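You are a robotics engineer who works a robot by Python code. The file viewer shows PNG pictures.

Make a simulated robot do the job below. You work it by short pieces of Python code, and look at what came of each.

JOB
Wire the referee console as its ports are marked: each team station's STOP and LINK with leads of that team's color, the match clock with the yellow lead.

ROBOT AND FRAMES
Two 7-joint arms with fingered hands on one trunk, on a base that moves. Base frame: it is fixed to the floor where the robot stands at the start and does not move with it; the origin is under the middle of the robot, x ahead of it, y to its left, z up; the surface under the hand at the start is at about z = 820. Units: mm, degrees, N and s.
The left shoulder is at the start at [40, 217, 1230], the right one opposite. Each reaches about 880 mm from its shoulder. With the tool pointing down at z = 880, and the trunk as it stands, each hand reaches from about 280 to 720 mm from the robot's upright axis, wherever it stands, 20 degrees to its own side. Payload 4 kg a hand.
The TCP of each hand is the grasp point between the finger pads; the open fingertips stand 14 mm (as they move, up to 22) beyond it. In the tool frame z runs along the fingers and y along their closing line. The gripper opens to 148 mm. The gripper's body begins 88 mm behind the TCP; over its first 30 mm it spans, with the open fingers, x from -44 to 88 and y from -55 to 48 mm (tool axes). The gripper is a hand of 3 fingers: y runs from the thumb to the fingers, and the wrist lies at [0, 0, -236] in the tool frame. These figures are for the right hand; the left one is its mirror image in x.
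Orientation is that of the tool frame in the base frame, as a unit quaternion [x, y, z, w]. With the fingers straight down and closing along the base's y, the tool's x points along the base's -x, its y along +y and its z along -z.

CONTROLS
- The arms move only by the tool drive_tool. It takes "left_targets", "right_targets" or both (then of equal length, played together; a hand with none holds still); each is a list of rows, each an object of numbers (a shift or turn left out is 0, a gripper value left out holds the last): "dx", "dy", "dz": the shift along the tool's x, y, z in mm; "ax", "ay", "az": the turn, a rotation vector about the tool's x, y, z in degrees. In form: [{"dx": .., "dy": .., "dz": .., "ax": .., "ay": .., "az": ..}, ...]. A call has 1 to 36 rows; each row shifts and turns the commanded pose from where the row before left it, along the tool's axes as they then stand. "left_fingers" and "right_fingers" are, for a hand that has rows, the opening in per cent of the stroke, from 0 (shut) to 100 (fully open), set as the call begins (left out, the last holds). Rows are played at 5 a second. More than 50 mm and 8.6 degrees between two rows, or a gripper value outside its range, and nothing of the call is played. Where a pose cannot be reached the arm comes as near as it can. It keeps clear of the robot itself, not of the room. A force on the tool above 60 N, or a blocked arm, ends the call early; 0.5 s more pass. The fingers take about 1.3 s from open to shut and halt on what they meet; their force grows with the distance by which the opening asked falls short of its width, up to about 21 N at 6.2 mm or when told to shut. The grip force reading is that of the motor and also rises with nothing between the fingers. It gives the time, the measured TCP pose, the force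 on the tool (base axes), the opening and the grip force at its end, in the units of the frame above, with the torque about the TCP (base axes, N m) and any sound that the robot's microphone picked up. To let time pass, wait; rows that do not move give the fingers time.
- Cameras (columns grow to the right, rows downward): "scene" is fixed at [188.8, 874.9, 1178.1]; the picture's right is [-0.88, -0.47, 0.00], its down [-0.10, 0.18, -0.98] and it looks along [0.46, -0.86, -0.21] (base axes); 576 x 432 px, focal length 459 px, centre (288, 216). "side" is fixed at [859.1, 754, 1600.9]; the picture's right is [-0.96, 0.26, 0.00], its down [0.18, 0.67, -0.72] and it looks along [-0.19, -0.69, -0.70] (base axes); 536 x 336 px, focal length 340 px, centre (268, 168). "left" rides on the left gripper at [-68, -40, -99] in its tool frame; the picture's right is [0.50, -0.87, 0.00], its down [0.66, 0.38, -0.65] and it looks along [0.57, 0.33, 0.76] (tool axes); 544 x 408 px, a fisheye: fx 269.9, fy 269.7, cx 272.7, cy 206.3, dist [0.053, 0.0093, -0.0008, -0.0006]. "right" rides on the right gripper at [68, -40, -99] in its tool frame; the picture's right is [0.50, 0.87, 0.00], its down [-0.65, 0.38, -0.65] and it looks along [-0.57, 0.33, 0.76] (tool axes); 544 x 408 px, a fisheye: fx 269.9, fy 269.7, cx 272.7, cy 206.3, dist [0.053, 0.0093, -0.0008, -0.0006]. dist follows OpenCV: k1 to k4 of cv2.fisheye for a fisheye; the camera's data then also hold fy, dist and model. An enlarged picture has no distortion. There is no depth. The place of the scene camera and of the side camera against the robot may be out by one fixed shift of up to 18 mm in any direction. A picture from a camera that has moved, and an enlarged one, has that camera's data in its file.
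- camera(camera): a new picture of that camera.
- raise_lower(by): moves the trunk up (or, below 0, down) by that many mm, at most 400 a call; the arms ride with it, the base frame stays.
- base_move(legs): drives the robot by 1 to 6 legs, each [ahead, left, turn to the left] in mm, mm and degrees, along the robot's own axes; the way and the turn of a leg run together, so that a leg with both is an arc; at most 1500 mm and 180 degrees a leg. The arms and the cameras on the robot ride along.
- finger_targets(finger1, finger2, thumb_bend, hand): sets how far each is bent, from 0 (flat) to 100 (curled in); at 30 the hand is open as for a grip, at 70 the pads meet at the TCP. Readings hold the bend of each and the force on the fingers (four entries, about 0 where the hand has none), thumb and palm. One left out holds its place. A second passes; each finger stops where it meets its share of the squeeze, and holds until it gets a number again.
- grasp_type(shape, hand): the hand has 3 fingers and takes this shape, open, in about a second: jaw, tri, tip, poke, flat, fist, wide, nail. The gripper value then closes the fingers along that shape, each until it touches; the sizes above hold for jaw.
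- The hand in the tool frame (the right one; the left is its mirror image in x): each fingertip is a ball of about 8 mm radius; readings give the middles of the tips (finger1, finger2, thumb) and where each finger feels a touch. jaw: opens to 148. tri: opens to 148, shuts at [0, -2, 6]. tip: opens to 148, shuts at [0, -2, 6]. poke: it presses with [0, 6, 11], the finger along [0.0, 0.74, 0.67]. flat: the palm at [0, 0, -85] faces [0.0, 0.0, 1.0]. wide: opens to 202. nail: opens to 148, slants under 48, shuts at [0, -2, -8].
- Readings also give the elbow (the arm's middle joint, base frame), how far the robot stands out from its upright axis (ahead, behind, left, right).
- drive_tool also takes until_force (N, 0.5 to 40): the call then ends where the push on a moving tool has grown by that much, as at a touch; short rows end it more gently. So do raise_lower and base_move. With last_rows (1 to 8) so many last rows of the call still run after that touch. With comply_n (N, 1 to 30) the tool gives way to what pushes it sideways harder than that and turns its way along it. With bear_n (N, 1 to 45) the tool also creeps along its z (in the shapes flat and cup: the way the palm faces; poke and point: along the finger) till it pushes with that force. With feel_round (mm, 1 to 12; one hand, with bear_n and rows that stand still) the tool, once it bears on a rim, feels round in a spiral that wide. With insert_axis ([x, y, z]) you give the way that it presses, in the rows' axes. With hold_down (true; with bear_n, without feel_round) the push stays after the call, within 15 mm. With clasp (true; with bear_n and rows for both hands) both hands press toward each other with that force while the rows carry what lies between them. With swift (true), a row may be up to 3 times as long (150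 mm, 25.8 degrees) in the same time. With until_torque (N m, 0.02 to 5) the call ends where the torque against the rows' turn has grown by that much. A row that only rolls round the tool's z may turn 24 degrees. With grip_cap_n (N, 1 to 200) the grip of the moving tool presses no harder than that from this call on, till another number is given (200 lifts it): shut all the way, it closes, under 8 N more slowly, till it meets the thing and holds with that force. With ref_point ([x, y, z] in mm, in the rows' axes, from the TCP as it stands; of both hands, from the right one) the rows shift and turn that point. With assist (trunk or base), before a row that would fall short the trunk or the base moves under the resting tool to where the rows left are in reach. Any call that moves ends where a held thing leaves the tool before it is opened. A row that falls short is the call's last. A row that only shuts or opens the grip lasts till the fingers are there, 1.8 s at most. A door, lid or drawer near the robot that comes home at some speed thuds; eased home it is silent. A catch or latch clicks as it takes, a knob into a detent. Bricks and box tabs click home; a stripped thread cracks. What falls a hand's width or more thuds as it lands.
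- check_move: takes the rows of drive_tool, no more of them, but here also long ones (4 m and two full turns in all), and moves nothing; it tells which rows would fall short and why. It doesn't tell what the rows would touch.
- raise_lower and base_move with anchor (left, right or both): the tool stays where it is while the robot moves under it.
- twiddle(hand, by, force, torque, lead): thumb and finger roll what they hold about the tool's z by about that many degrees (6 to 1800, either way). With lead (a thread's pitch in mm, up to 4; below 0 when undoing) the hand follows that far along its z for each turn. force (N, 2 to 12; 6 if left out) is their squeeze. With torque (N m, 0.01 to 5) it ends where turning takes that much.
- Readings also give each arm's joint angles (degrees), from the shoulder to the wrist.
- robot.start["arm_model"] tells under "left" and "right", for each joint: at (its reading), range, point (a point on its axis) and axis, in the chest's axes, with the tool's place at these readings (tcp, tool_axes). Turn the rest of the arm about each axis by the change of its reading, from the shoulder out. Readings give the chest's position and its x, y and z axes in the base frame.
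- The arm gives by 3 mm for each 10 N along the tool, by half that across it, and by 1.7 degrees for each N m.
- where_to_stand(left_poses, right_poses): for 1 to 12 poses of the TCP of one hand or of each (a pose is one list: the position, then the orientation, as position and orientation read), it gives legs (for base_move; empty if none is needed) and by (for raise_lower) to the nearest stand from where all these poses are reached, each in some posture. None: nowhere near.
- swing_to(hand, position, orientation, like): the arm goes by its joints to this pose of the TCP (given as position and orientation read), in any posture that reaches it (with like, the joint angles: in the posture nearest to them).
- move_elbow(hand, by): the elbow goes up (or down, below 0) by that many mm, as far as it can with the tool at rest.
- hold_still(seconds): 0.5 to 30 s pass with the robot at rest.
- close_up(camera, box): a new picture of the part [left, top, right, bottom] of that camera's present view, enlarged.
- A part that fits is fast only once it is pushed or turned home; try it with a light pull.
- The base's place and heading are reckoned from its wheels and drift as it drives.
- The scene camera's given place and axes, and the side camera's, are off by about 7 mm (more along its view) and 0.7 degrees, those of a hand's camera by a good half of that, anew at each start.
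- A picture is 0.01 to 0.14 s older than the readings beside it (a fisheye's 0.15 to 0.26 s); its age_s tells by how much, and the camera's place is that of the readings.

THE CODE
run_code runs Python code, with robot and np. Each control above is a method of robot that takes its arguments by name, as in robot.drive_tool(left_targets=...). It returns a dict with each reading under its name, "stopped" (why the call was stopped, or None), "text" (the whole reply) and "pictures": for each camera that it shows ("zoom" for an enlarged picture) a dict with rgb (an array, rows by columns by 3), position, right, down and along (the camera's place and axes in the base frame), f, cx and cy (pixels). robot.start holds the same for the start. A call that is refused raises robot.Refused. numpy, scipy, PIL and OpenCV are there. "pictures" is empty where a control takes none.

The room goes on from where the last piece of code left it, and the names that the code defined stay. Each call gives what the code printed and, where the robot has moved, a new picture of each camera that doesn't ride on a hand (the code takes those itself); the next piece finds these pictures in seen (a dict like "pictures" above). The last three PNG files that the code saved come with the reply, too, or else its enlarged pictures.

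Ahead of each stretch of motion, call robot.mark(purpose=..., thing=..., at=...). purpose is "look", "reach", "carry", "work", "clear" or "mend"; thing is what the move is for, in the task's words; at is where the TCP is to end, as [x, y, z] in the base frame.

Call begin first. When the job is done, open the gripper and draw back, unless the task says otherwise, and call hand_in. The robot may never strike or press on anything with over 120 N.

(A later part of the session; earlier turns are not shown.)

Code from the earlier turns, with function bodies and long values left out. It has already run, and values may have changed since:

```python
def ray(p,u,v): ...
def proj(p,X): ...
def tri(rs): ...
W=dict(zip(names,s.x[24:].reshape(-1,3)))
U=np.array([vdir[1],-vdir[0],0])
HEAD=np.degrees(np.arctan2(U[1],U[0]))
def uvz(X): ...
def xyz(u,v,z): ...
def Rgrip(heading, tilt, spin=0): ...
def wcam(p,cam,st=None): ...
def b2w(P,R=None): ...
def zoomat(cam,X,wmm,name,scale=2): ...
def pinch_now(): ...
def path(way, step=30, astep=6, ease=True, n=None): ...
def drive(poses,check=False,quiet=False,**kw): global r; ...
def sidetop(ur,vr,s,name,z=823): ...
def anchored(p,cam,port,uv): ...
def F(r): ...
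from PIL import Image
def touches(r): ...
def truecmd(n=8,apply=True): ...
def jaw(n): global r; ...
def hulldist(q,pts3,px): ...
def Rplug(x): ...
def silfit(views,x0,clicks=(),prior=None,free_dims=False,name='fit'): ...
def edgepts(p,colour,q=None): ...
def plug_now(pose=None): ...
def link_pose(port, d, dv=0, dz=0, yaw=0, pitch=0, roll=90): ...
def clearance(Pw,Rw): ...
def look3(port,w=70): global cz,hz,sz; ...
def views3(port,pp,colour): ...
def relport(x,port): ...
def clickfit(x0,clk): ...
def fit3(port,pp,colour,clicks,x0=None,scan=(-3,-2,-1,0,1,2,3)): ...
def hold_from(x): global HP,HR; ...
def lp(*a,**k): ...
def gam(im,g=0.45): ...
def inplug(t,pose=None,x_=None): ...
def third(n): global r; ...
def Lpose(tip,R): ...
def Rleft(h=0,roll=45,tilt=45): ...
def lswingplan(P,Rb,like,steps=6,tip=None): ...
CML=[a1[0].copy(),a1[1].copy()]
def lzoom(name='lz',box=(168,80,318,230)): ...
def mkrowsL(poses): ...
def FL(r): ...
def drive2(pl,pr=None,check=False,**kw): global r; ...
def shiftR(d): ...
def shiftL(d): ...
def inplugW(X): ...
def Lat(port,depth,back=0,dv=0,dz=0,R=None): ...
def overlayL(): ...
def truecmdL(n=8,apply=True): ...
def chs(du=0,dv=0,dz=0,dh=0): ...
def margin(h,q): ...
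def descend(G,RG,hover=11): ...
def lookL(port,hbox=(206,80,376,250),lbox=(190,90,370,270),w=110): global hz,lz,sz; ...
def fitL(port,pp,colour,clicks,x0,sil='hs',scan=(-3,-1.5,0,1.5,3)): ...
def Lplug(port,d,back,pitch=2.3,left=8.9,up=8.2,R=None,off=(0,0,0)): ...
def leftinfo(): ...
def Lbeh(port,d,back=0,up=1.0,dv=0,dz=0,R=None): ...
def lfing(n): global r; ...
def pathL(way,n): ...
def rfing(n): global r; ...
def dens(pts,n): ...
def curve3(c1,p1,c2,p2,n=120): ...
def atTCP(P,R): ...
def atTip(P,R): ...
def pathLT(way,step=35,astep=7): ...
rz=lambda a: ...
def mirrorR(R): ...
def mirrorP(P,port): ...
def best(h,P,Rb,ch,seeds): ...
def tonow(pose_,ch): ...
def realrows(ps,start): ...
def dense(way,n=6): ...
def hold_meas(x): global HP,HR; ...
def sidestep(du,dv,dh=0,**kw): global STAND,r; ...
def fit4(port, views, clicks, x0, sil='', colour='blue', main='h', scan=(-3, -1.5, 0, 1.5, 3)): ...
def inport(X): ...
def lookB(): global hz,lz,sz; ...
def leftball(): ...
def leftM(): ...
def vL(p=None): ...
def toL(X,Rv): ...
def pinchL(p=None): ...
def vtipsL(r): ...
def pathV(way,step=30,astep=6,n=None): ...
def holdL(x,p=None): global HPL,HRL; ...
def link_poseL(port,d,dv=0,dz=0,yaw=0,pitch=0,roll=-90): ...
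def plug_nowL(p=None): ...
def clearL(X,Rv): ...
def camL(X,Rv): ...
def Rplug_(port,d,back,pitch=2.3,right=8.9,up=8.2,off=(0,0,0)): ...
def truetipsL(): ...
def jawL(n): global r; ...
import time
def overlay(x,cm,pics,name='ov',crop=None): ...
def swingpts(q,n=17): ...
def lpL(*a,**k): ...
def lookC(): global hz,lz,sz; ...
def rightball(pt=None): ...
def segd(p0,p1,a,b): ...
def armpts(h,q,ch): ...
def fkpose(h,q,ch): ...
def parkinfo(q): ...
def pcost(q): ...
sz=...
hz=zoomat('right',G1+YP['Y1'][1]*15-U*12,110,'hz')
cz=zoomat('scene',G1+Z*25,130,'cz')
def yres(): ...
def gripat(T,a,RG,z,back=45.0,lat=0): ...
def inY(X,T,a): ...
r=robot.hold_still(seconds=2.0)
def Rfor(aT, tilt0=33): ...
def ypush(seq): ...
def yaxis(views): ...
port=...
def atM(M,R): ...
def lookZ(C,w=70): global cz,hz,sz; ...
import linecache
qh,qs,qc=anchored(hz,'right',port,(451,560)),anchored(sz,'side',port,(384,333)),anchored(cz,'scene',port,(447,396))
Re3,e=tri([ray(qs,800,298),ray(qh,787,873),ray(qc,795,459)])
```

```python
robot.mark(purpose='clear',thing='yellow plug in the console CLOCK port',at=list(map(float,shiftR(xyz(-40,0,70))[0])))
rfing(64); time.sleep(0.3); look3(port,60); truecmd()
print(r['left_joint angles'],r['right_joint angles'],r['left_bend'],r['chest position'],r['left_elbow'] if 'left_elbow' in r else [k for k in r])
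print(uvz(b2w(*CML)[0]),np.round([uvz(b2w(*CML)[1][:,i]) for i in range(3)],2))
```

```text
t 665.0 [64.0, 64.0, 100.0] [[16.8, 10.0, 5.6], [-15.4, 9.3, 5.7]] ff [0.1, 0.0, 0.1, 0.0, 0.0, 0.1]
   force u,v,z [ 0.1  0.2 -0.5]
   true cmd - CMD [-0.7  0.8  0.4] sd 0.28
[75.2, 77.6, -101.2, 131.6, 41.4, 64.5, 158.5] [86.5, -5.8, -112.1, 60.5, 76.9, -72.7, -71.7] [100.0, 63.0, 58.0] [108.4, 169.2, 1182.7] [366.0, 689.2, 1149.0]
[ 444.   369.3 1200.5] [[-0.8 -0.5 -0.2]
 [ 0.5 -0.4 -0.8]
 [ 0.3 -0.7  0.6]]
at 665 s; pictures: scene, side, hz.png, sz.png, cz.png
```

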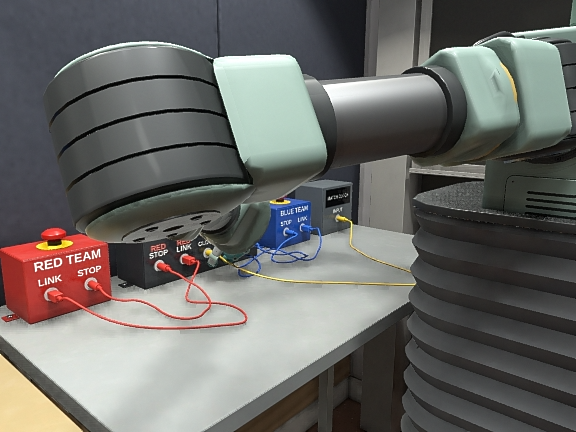

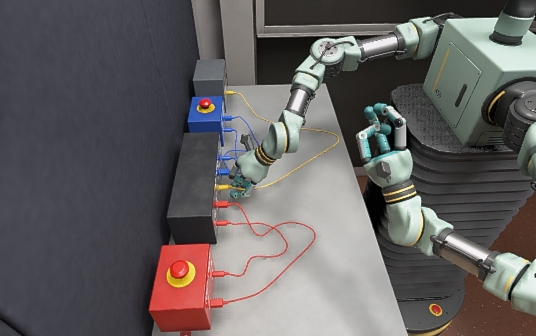

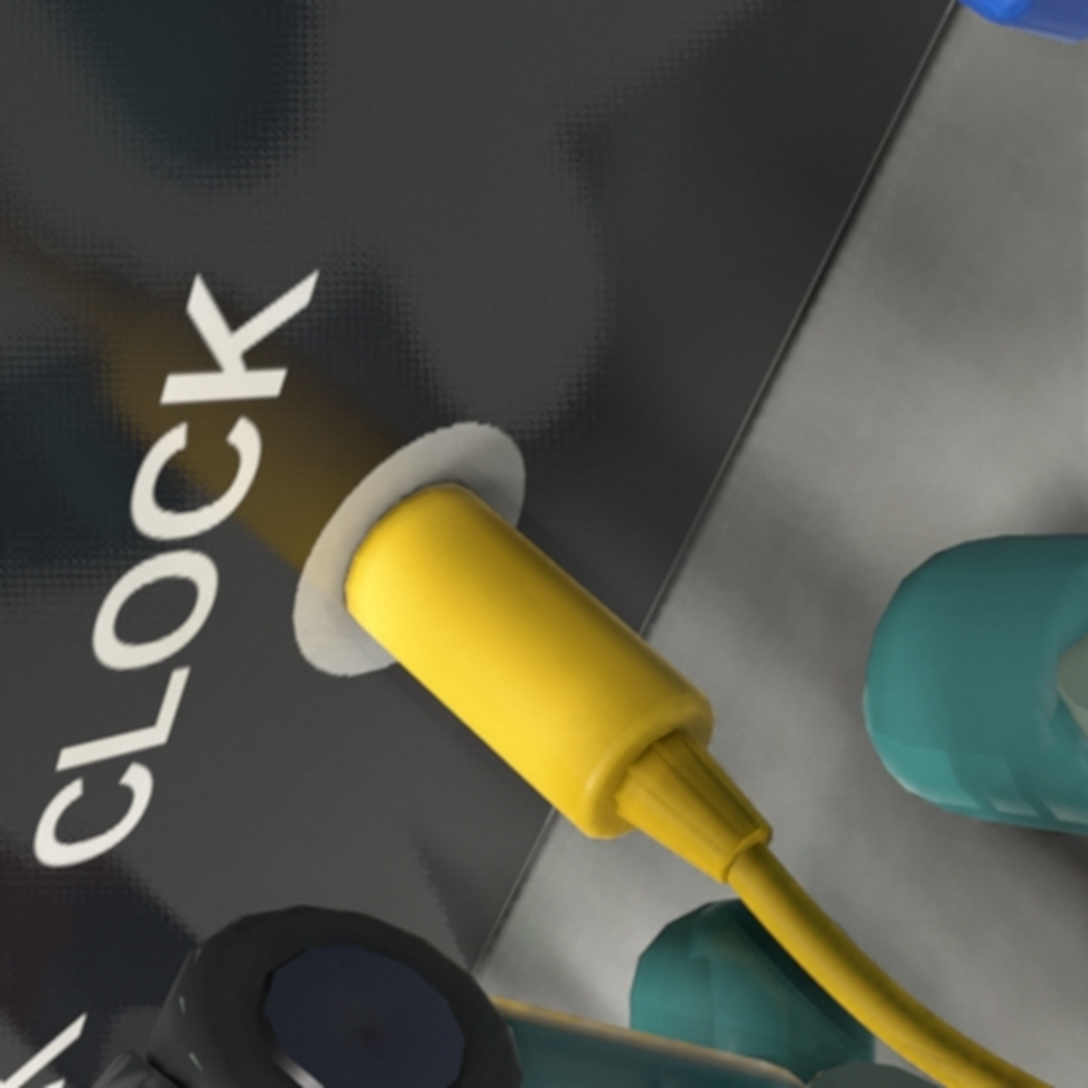

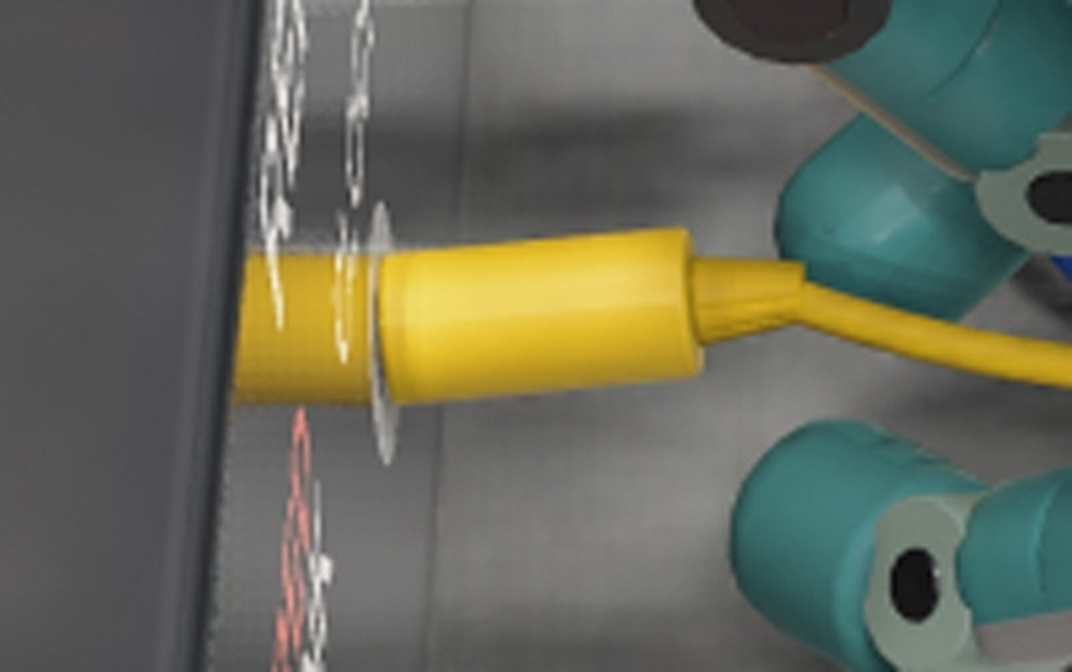

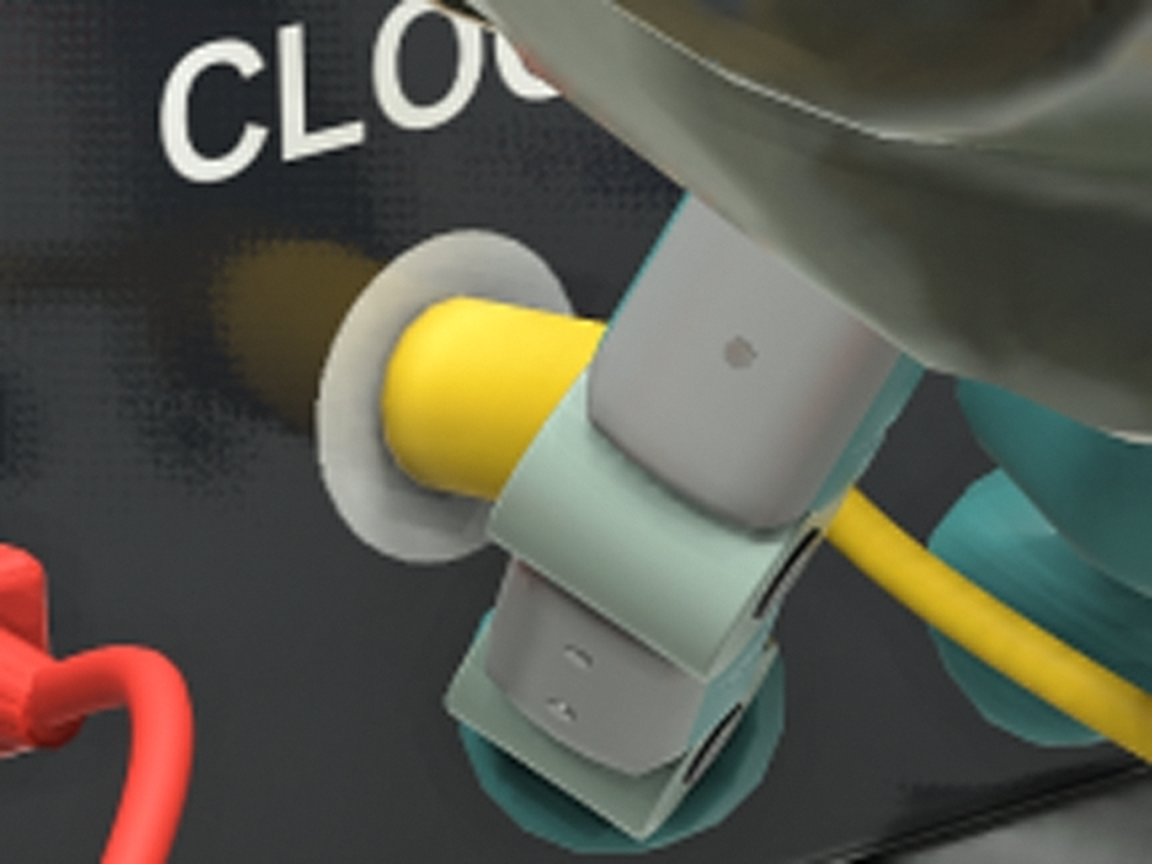

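```python
yaxis([(hz,'right',(409,553),(412,550),(640,755)),(sz,'side',(384,333),(400,328.5),(680,302))])
qh,qs,qc=anchored(hz,'right',port,(409,553)),anchored(sz,'side',port,(384,333)),anchored(cz,'scene',port,(447,396))
Re3,e=tri([ray(qs,804,293),ray(qh,748,855)]); print('relief end',uvz(Re3-W[port]),np.round(e,1))
def sheet(names,cam,w,fn,cols=3):
    ims=[]
    for n in names:
        q=zoomat(cam,W[n]-U*14,w,None,1); im=Image.fromarray(q['rgb']); d=ImageDraw.Draw(im)
        qq=wcam(q,cam); p0=proj(qq,W[n]); p1=proj(qq,W[n]-U*60); d.line([tuple(p0),tuple(p1)],fill=(0,255,0),width=1); d.text((5,5),n,fill=(255,255,255)); ims.append(im)
    w_,h_=ims[0].size; rows=(len(ims)+cols-1)//cols; S=Image.new('RGB',(w_*cols,h_*rows))
    for i,im in enumerate(ims): S.paste(im,((i%cols)*w_,(i//cols)*h_))
    S.save(fn)
from PIL import ImageDraw
sheet(['rL','rS','cRS','cRL','cC','cBL'],'side',80,'sa.png',2); sheet(['cBS','bS','bL','kI'],'side',80,'sb.png',2)
```

```text
right port residual [ 0.5 -0.   0.3]
   side port residual [ 0.1  0.6 -0.5]
axis offset (v,z) at 5 mm [-0.5  0.3] at 42 mm [-1.4  2.4]
   right port residual [ 0.5 -0.   0.3]
   side port residual [ 0.1  0.6 -0.5]
   scene port residual [-0.1 -0.1 -0. ]
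relief end [-38.6  -1.    2. ] [0.2 0.2]
at 665 s; pictures: sa.png, sb.png
```

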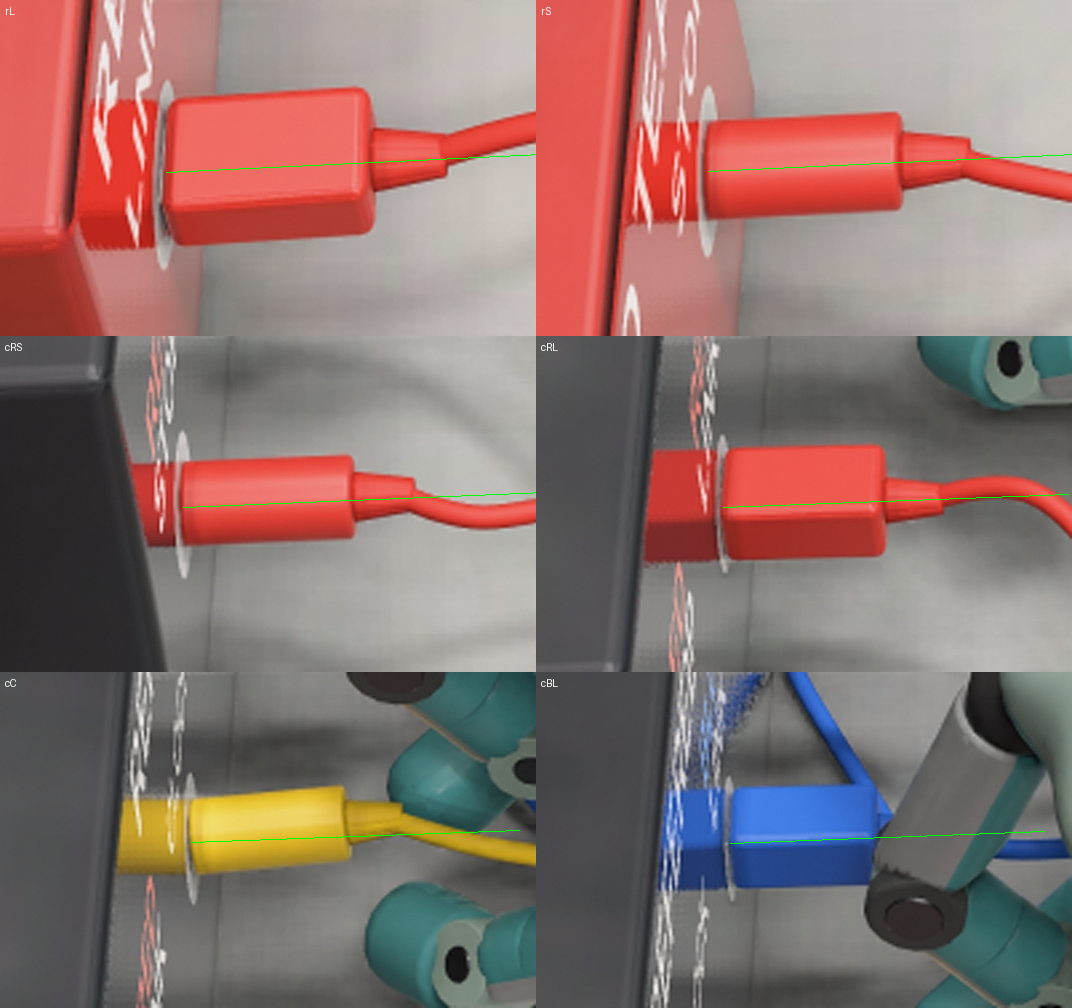

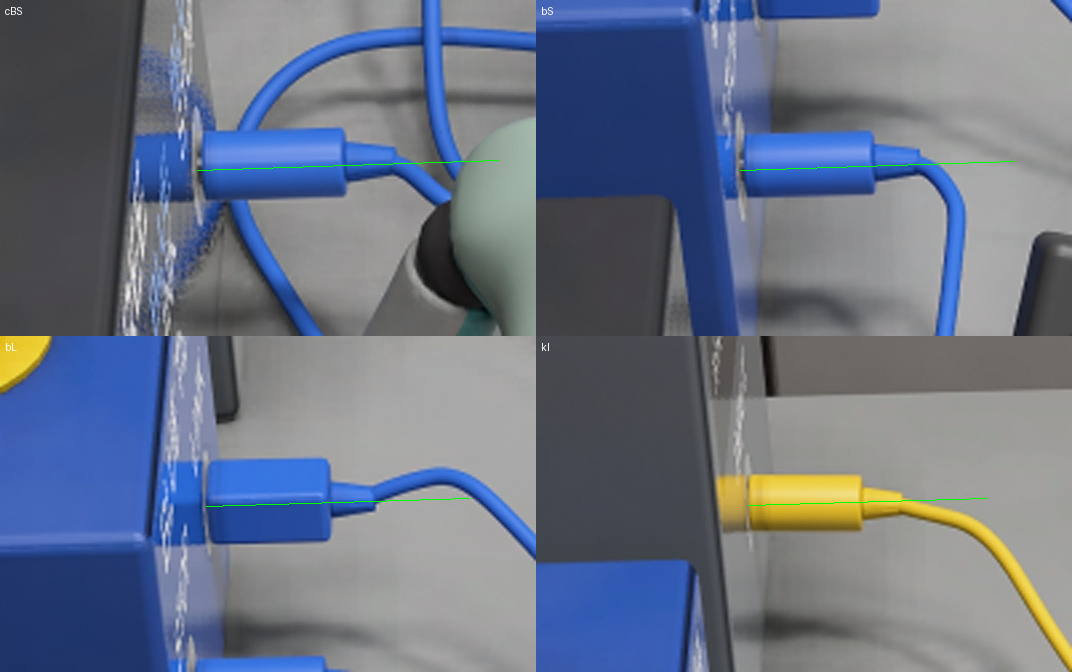

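```python
X0,R0=pinch_now()
ps=path([(X0+xyz(-3,0,22),R0),(X0+xyz(-30,-3,58),R0),(X0+xyz(-85,-15,88),Rgrip(HEAD-3,38))],step=22,astep=6); print(len(ps))
drive(ps,check=True)
robot.mark(purpose='clear',thing='yellow plug in the console CLOCK port',at=list(map(float,ps[-1][0])))
drive(ps); F(r); touches(r); time.sleep(0.3)
h1=robot.camera(camera='right')['pictures']['right']; Image.fromarray(h1['rgb']).resize((1088,816),Image.LANCZOS).save('h1.png')
sz=zoomat('side',W['cC']-U*30,220,'sz')
```

```text
8
check: every row is in reach
right fingertips at the last pose, as now bent (base frame): [[689.0, 71.0, 944.0], [698.0, 102.0, 945.0], [654.0, 98.0, 967.0]]
t 667.5 stop None P [696.3  86.  956.2] uvz [660.  238.  956.2] F [0.4, -0.2, 0.8] T [-0.02, 0.02, 0.0] q [ 100.    2. -111.   93.   85.  -88.  -51.] base [101.3, 167.7, -12.5]
   bend [64.0, 64.0, 100.0] ff [0.1, 0.1, 0.0, 0.0, 0.0, 0.1] tips [[16.8, 10.0, 5.6], [-15.6, 9.8, 5.3], [0.0, 27.7, -38.2]] grip 0.0
   > right joints allow a turn about the tool's z of: [220.0, -120.0]
   pinch uvz [655.8 232.9 945.9] meas-cmd [-1.3  1.   1. ] rot [-0.  -0.1 -0.1]
   force u,v,z [ 0.4 -0.1  0.8]
at 667 s; pictures: scene, side, h1.png, sz.png
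```

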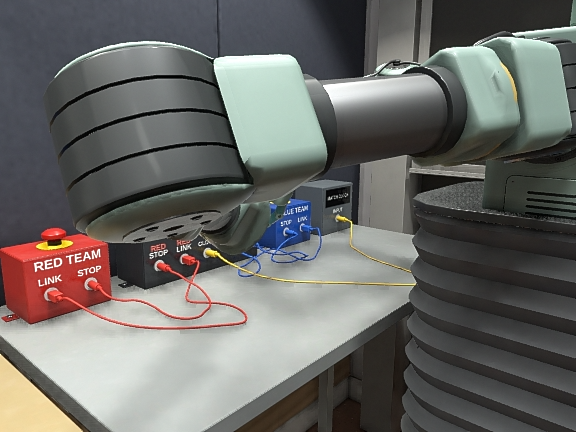

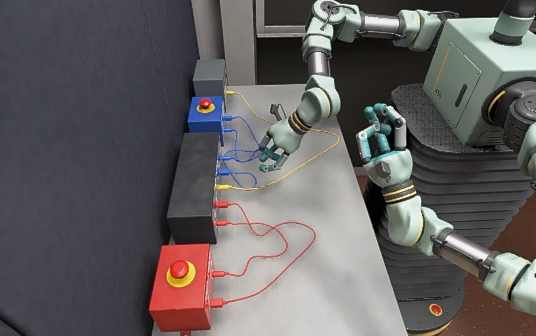

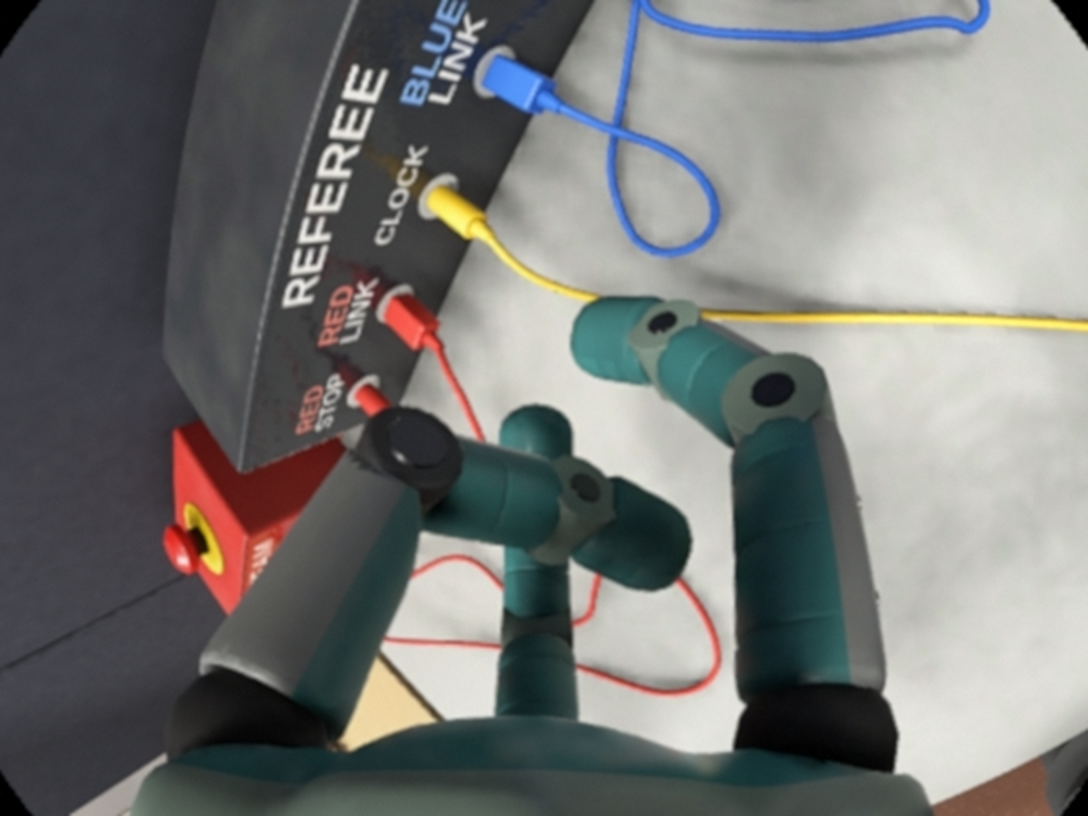

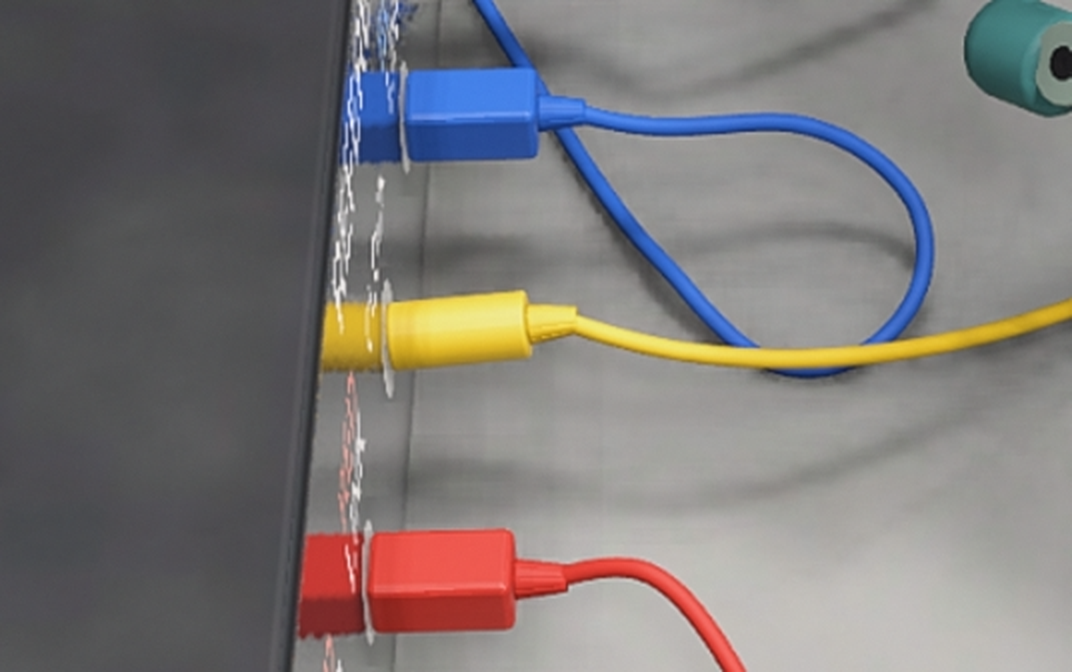

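```python
def sheet(names,cam,w,fn,cols=2,back=10):
    ims=[]
    for n in names:
        q=zoomat(cam,W[n]-U*back,w,None,1); im=Image.fromarray(q['rgb']); d=ImageDraw.Draw(im); d.text((5,5),n,fill=(255,255,255)); ims.append(im)
    w_,h_=ims[0].size; rows=(len(ims)+cols-1)//cols; S=Image.new('RGB',(w_*cols,h_*rows))
    for i,im in enumerate(ims): S.paste(im,((i%cols)*w_,(i//cols)*h_))
    S.save(fn)
sheet(['rL','rS','cRS','cRL','cC','cBL'],'side',55,'sa.png'); sheet(['cBS','bS','bL','kI'],'side',55,'sb.png')
tv=sidetop((340,960),(-380,700),1.1,'tv')
```

```text
at 667 s; pictures: sa.png, sb.png, tv.png
```

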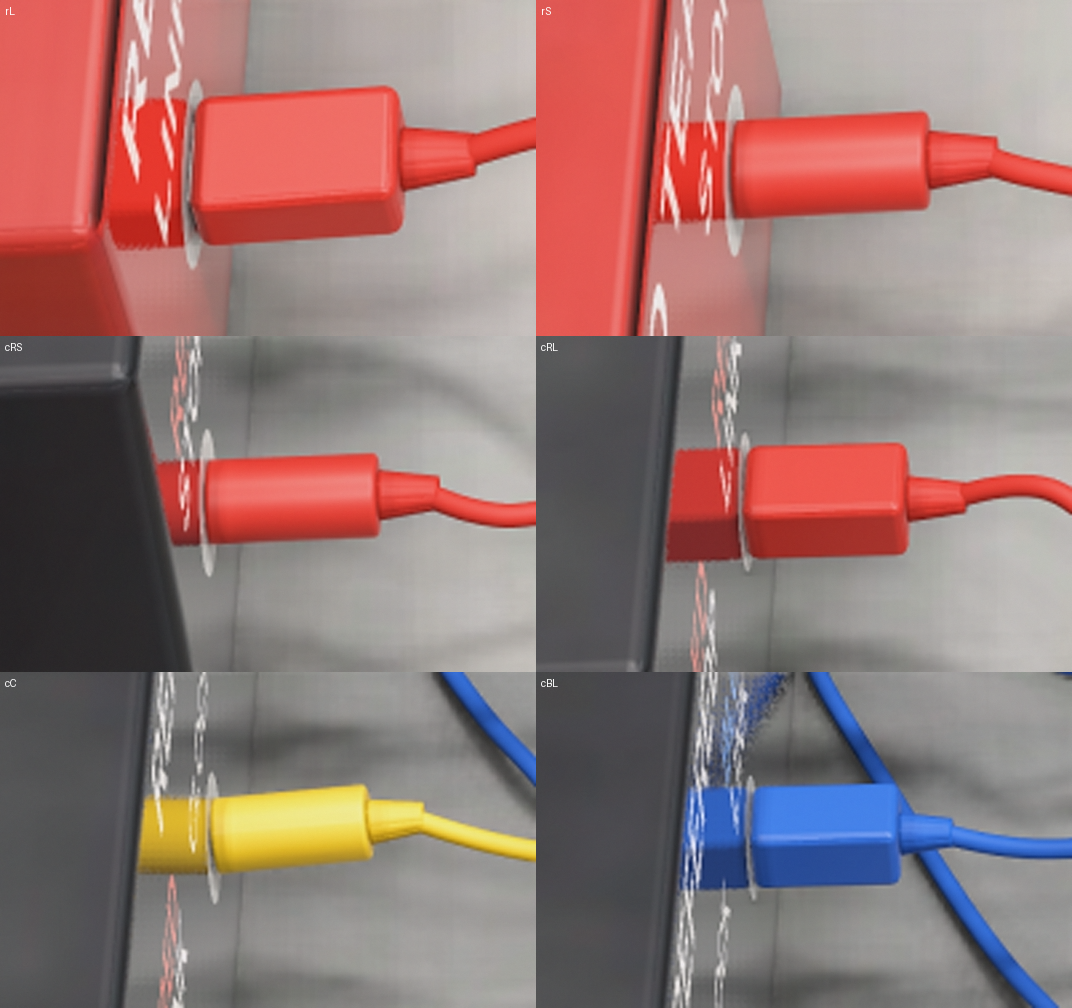

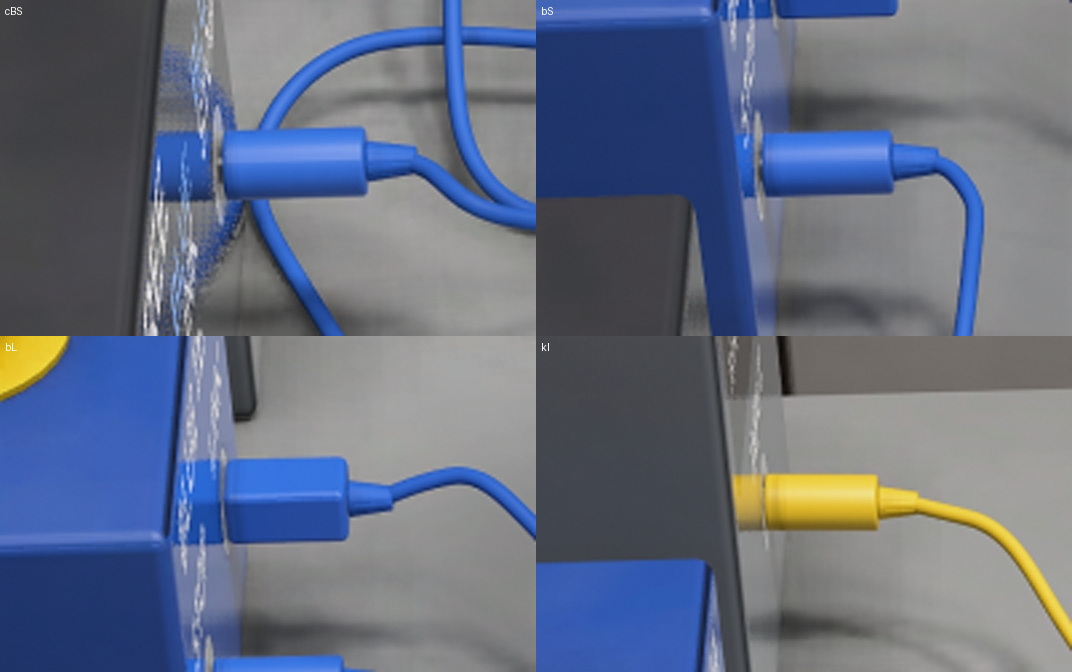

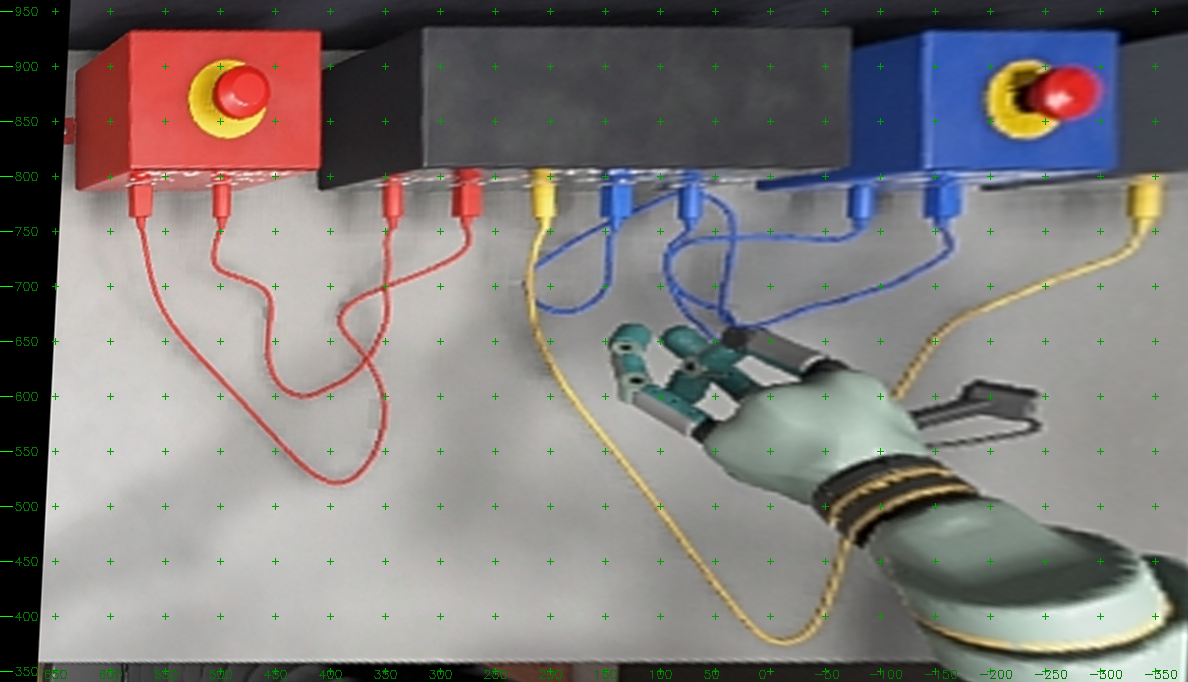

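```python
from scipy.ndimage import map_coordinates
ims=[]
for n in ['rS','cRS','cC','cBS','bS','kI','rL','cRL','cBL','bL']:
    q=zoomat('side',W[n]-U*12,55,None,2); qq=wcam(q,'side')
    # resample on the plane through the port axis that faces the camera
    los=W[n]-qq['position']; los-=U*(los@U); los/=np.linalg.norm(los); s_=np.cross(U,los)
    us=np.arange(6,-42,-0.05); ss=np.arange(-12,12,0.05)
    P=W[n][None,None]+us[None,:,None]*U+ss[:,None,None]*s_
    D=P-qq['position']; x=D@qq['right']/(D@qq['along'])*qq['f']+qq['cx']; y=D@qq['down']/(D@qq['along'])*qq['f']+qq['cy']
    im=np.stack([map_coordinates(q['rgb'][...,c].astype(float),[y-.5,x-.5],order=1) for c in range(3)],-1).astype(np.uint8)
    im=Image.fromarray(im).resize((576,288),Image.LANCZOS); d=ImageDraw.Draw(im); d.text((5,5),n,fill=(255,255,255))
    for u_ in (0,-25,-26,-27): xx=(6-u_)*12; d.line([(xx,0),(xx,40)],fill=(0,255,0)); d.line([(xx,248),(xx,288)],fill=(0,255,0))
    ims.append(im)
S=Image.new('RGB',(1152,288*5))
for i,im in enumerate(ims): S.paste(im,((i%2)*576,(i//2)*288))
S.crop((0,0,1152,864)).save('sa.png'); S.crop((0,864,1152,1440)).save('sb.png')
```

```text
at 667 s; pictures: sa.png, sb.png
```

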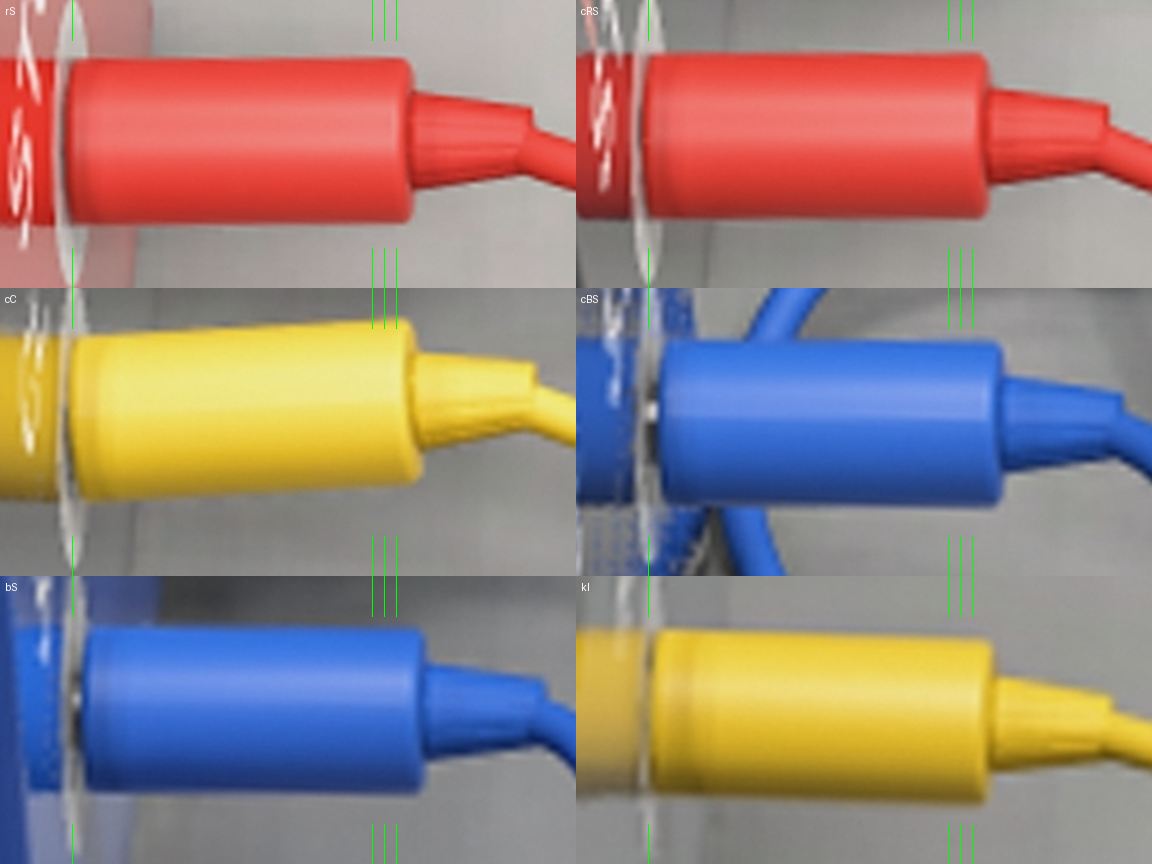

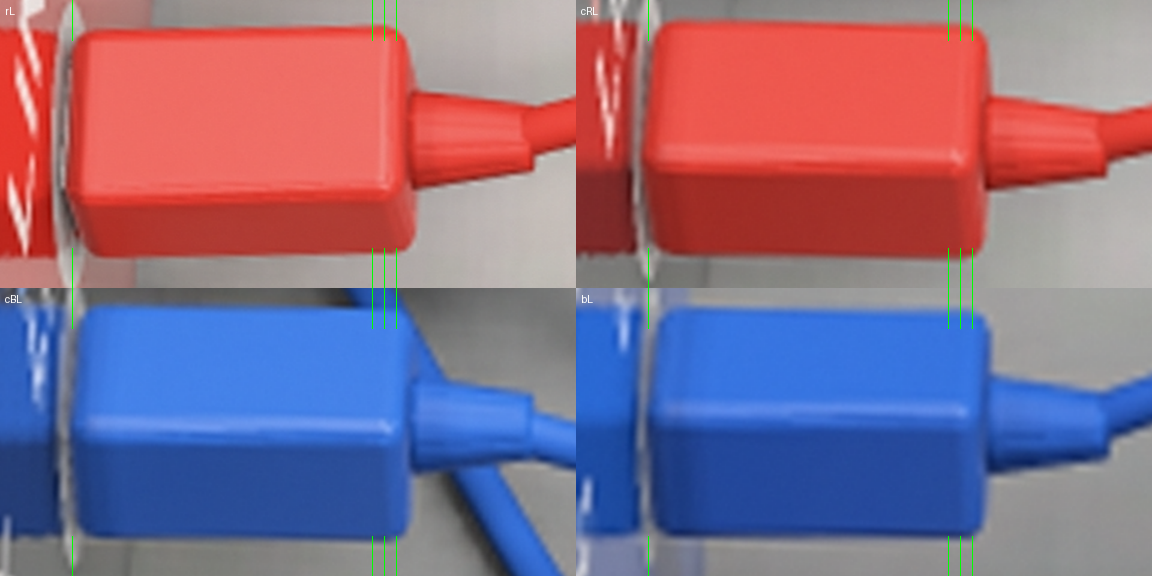

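```python
ks=sorted([k for k in linecache.cache if k.startswith('code')],key=lambda s:int(s[4:]) if s[4:].isdigit() else 0)
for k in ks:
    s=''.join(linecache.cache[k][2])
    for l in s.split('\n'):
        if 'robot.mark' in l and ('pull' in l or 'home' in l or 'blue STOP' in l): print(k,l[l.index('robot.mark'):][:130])
s1=zoomat('side',xyz(720,60,850),330,'s1'); c1=zoomat('scene',xyz(740,50,855),230,'c1'); h1=zoomat('right',xyz(740,100,855),200,'h1')
```

```text
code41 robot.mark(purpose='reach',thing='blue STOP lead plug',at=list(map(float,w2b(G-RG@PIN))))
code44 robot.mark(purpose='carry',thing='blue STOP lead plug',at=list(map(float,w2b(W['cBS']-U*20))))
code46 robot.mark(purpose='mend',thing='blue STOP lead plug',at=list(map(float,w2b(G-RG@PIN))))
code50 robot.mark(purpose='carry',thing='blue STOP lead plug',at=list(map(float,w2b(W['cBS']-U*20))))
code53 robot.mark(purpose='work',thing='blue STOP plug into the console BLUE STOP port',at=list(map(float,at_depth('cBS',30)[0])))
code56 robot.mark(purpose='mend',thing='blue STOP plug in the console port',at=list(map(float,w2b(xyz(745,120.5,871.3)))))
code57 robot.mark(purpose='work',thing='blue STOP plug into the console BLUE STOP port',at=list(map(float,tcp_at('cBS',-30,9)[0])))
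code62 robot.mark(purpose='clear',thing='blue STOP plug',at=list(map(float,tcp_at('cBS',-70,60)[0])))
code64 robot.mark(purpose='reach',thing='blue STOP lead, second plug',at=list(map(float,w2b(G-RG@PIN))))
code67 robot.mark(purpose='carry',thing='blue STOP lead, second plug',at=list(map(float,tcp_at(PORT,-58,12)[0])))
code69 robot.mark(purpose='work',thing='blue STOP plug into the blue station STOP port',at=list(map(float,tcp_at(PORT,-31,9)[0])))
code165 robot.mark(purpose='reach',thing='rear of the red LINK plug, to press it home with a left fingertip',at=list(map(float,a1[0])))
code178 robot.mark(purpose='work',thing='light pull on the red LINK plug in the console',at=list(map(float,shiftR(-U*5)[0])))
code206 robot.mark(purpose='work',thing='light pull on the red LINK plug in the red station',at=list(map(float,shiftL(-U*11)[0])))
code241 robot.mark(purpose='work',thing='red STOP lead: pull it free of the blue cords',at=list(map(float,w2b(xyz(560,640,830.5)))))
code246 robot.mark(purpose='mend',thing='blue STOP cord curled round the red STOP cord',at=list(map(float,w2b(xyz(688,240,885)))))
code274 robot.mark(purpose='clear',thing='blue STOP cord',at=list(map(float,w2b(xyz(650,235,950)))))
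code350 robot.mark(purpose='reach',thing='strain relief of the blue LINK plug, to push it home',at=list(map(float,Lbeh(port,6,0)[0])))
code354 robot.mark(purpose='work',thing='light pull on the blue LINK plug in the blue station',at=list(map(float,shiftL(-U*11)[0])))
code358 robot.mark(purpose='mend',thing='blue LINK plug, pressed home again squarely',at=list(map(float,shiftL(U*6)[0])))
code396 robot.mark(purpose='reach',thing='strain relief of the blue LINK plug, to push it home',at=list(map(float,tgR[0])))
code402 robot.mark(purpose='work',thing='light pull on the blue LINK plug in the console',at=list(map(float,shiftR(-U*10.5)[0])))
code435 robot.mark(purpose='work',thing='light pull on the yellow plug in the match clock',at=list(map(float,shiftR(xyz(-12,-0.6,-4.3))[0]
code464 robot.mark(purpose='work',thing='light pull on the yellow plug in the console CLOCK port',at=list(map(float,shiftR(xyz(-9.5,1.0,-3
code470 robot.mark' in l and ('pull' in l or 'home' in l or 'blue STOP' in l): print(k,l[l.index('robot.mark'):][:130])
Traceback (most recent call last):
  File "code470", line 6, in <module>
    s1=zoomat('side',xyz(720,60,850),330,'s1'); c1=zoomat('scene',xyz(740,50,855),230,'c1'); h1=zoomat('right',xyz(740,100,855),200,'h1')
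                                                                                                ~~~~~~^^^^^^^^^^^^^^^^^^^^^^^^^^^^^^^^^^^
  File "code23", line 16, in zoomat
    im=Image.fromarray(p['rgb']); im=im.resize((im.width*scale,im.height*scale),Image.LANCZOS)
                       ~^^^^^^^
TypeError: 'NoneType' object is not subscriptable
at 667 s; pictures: s1.png, c1.png
```

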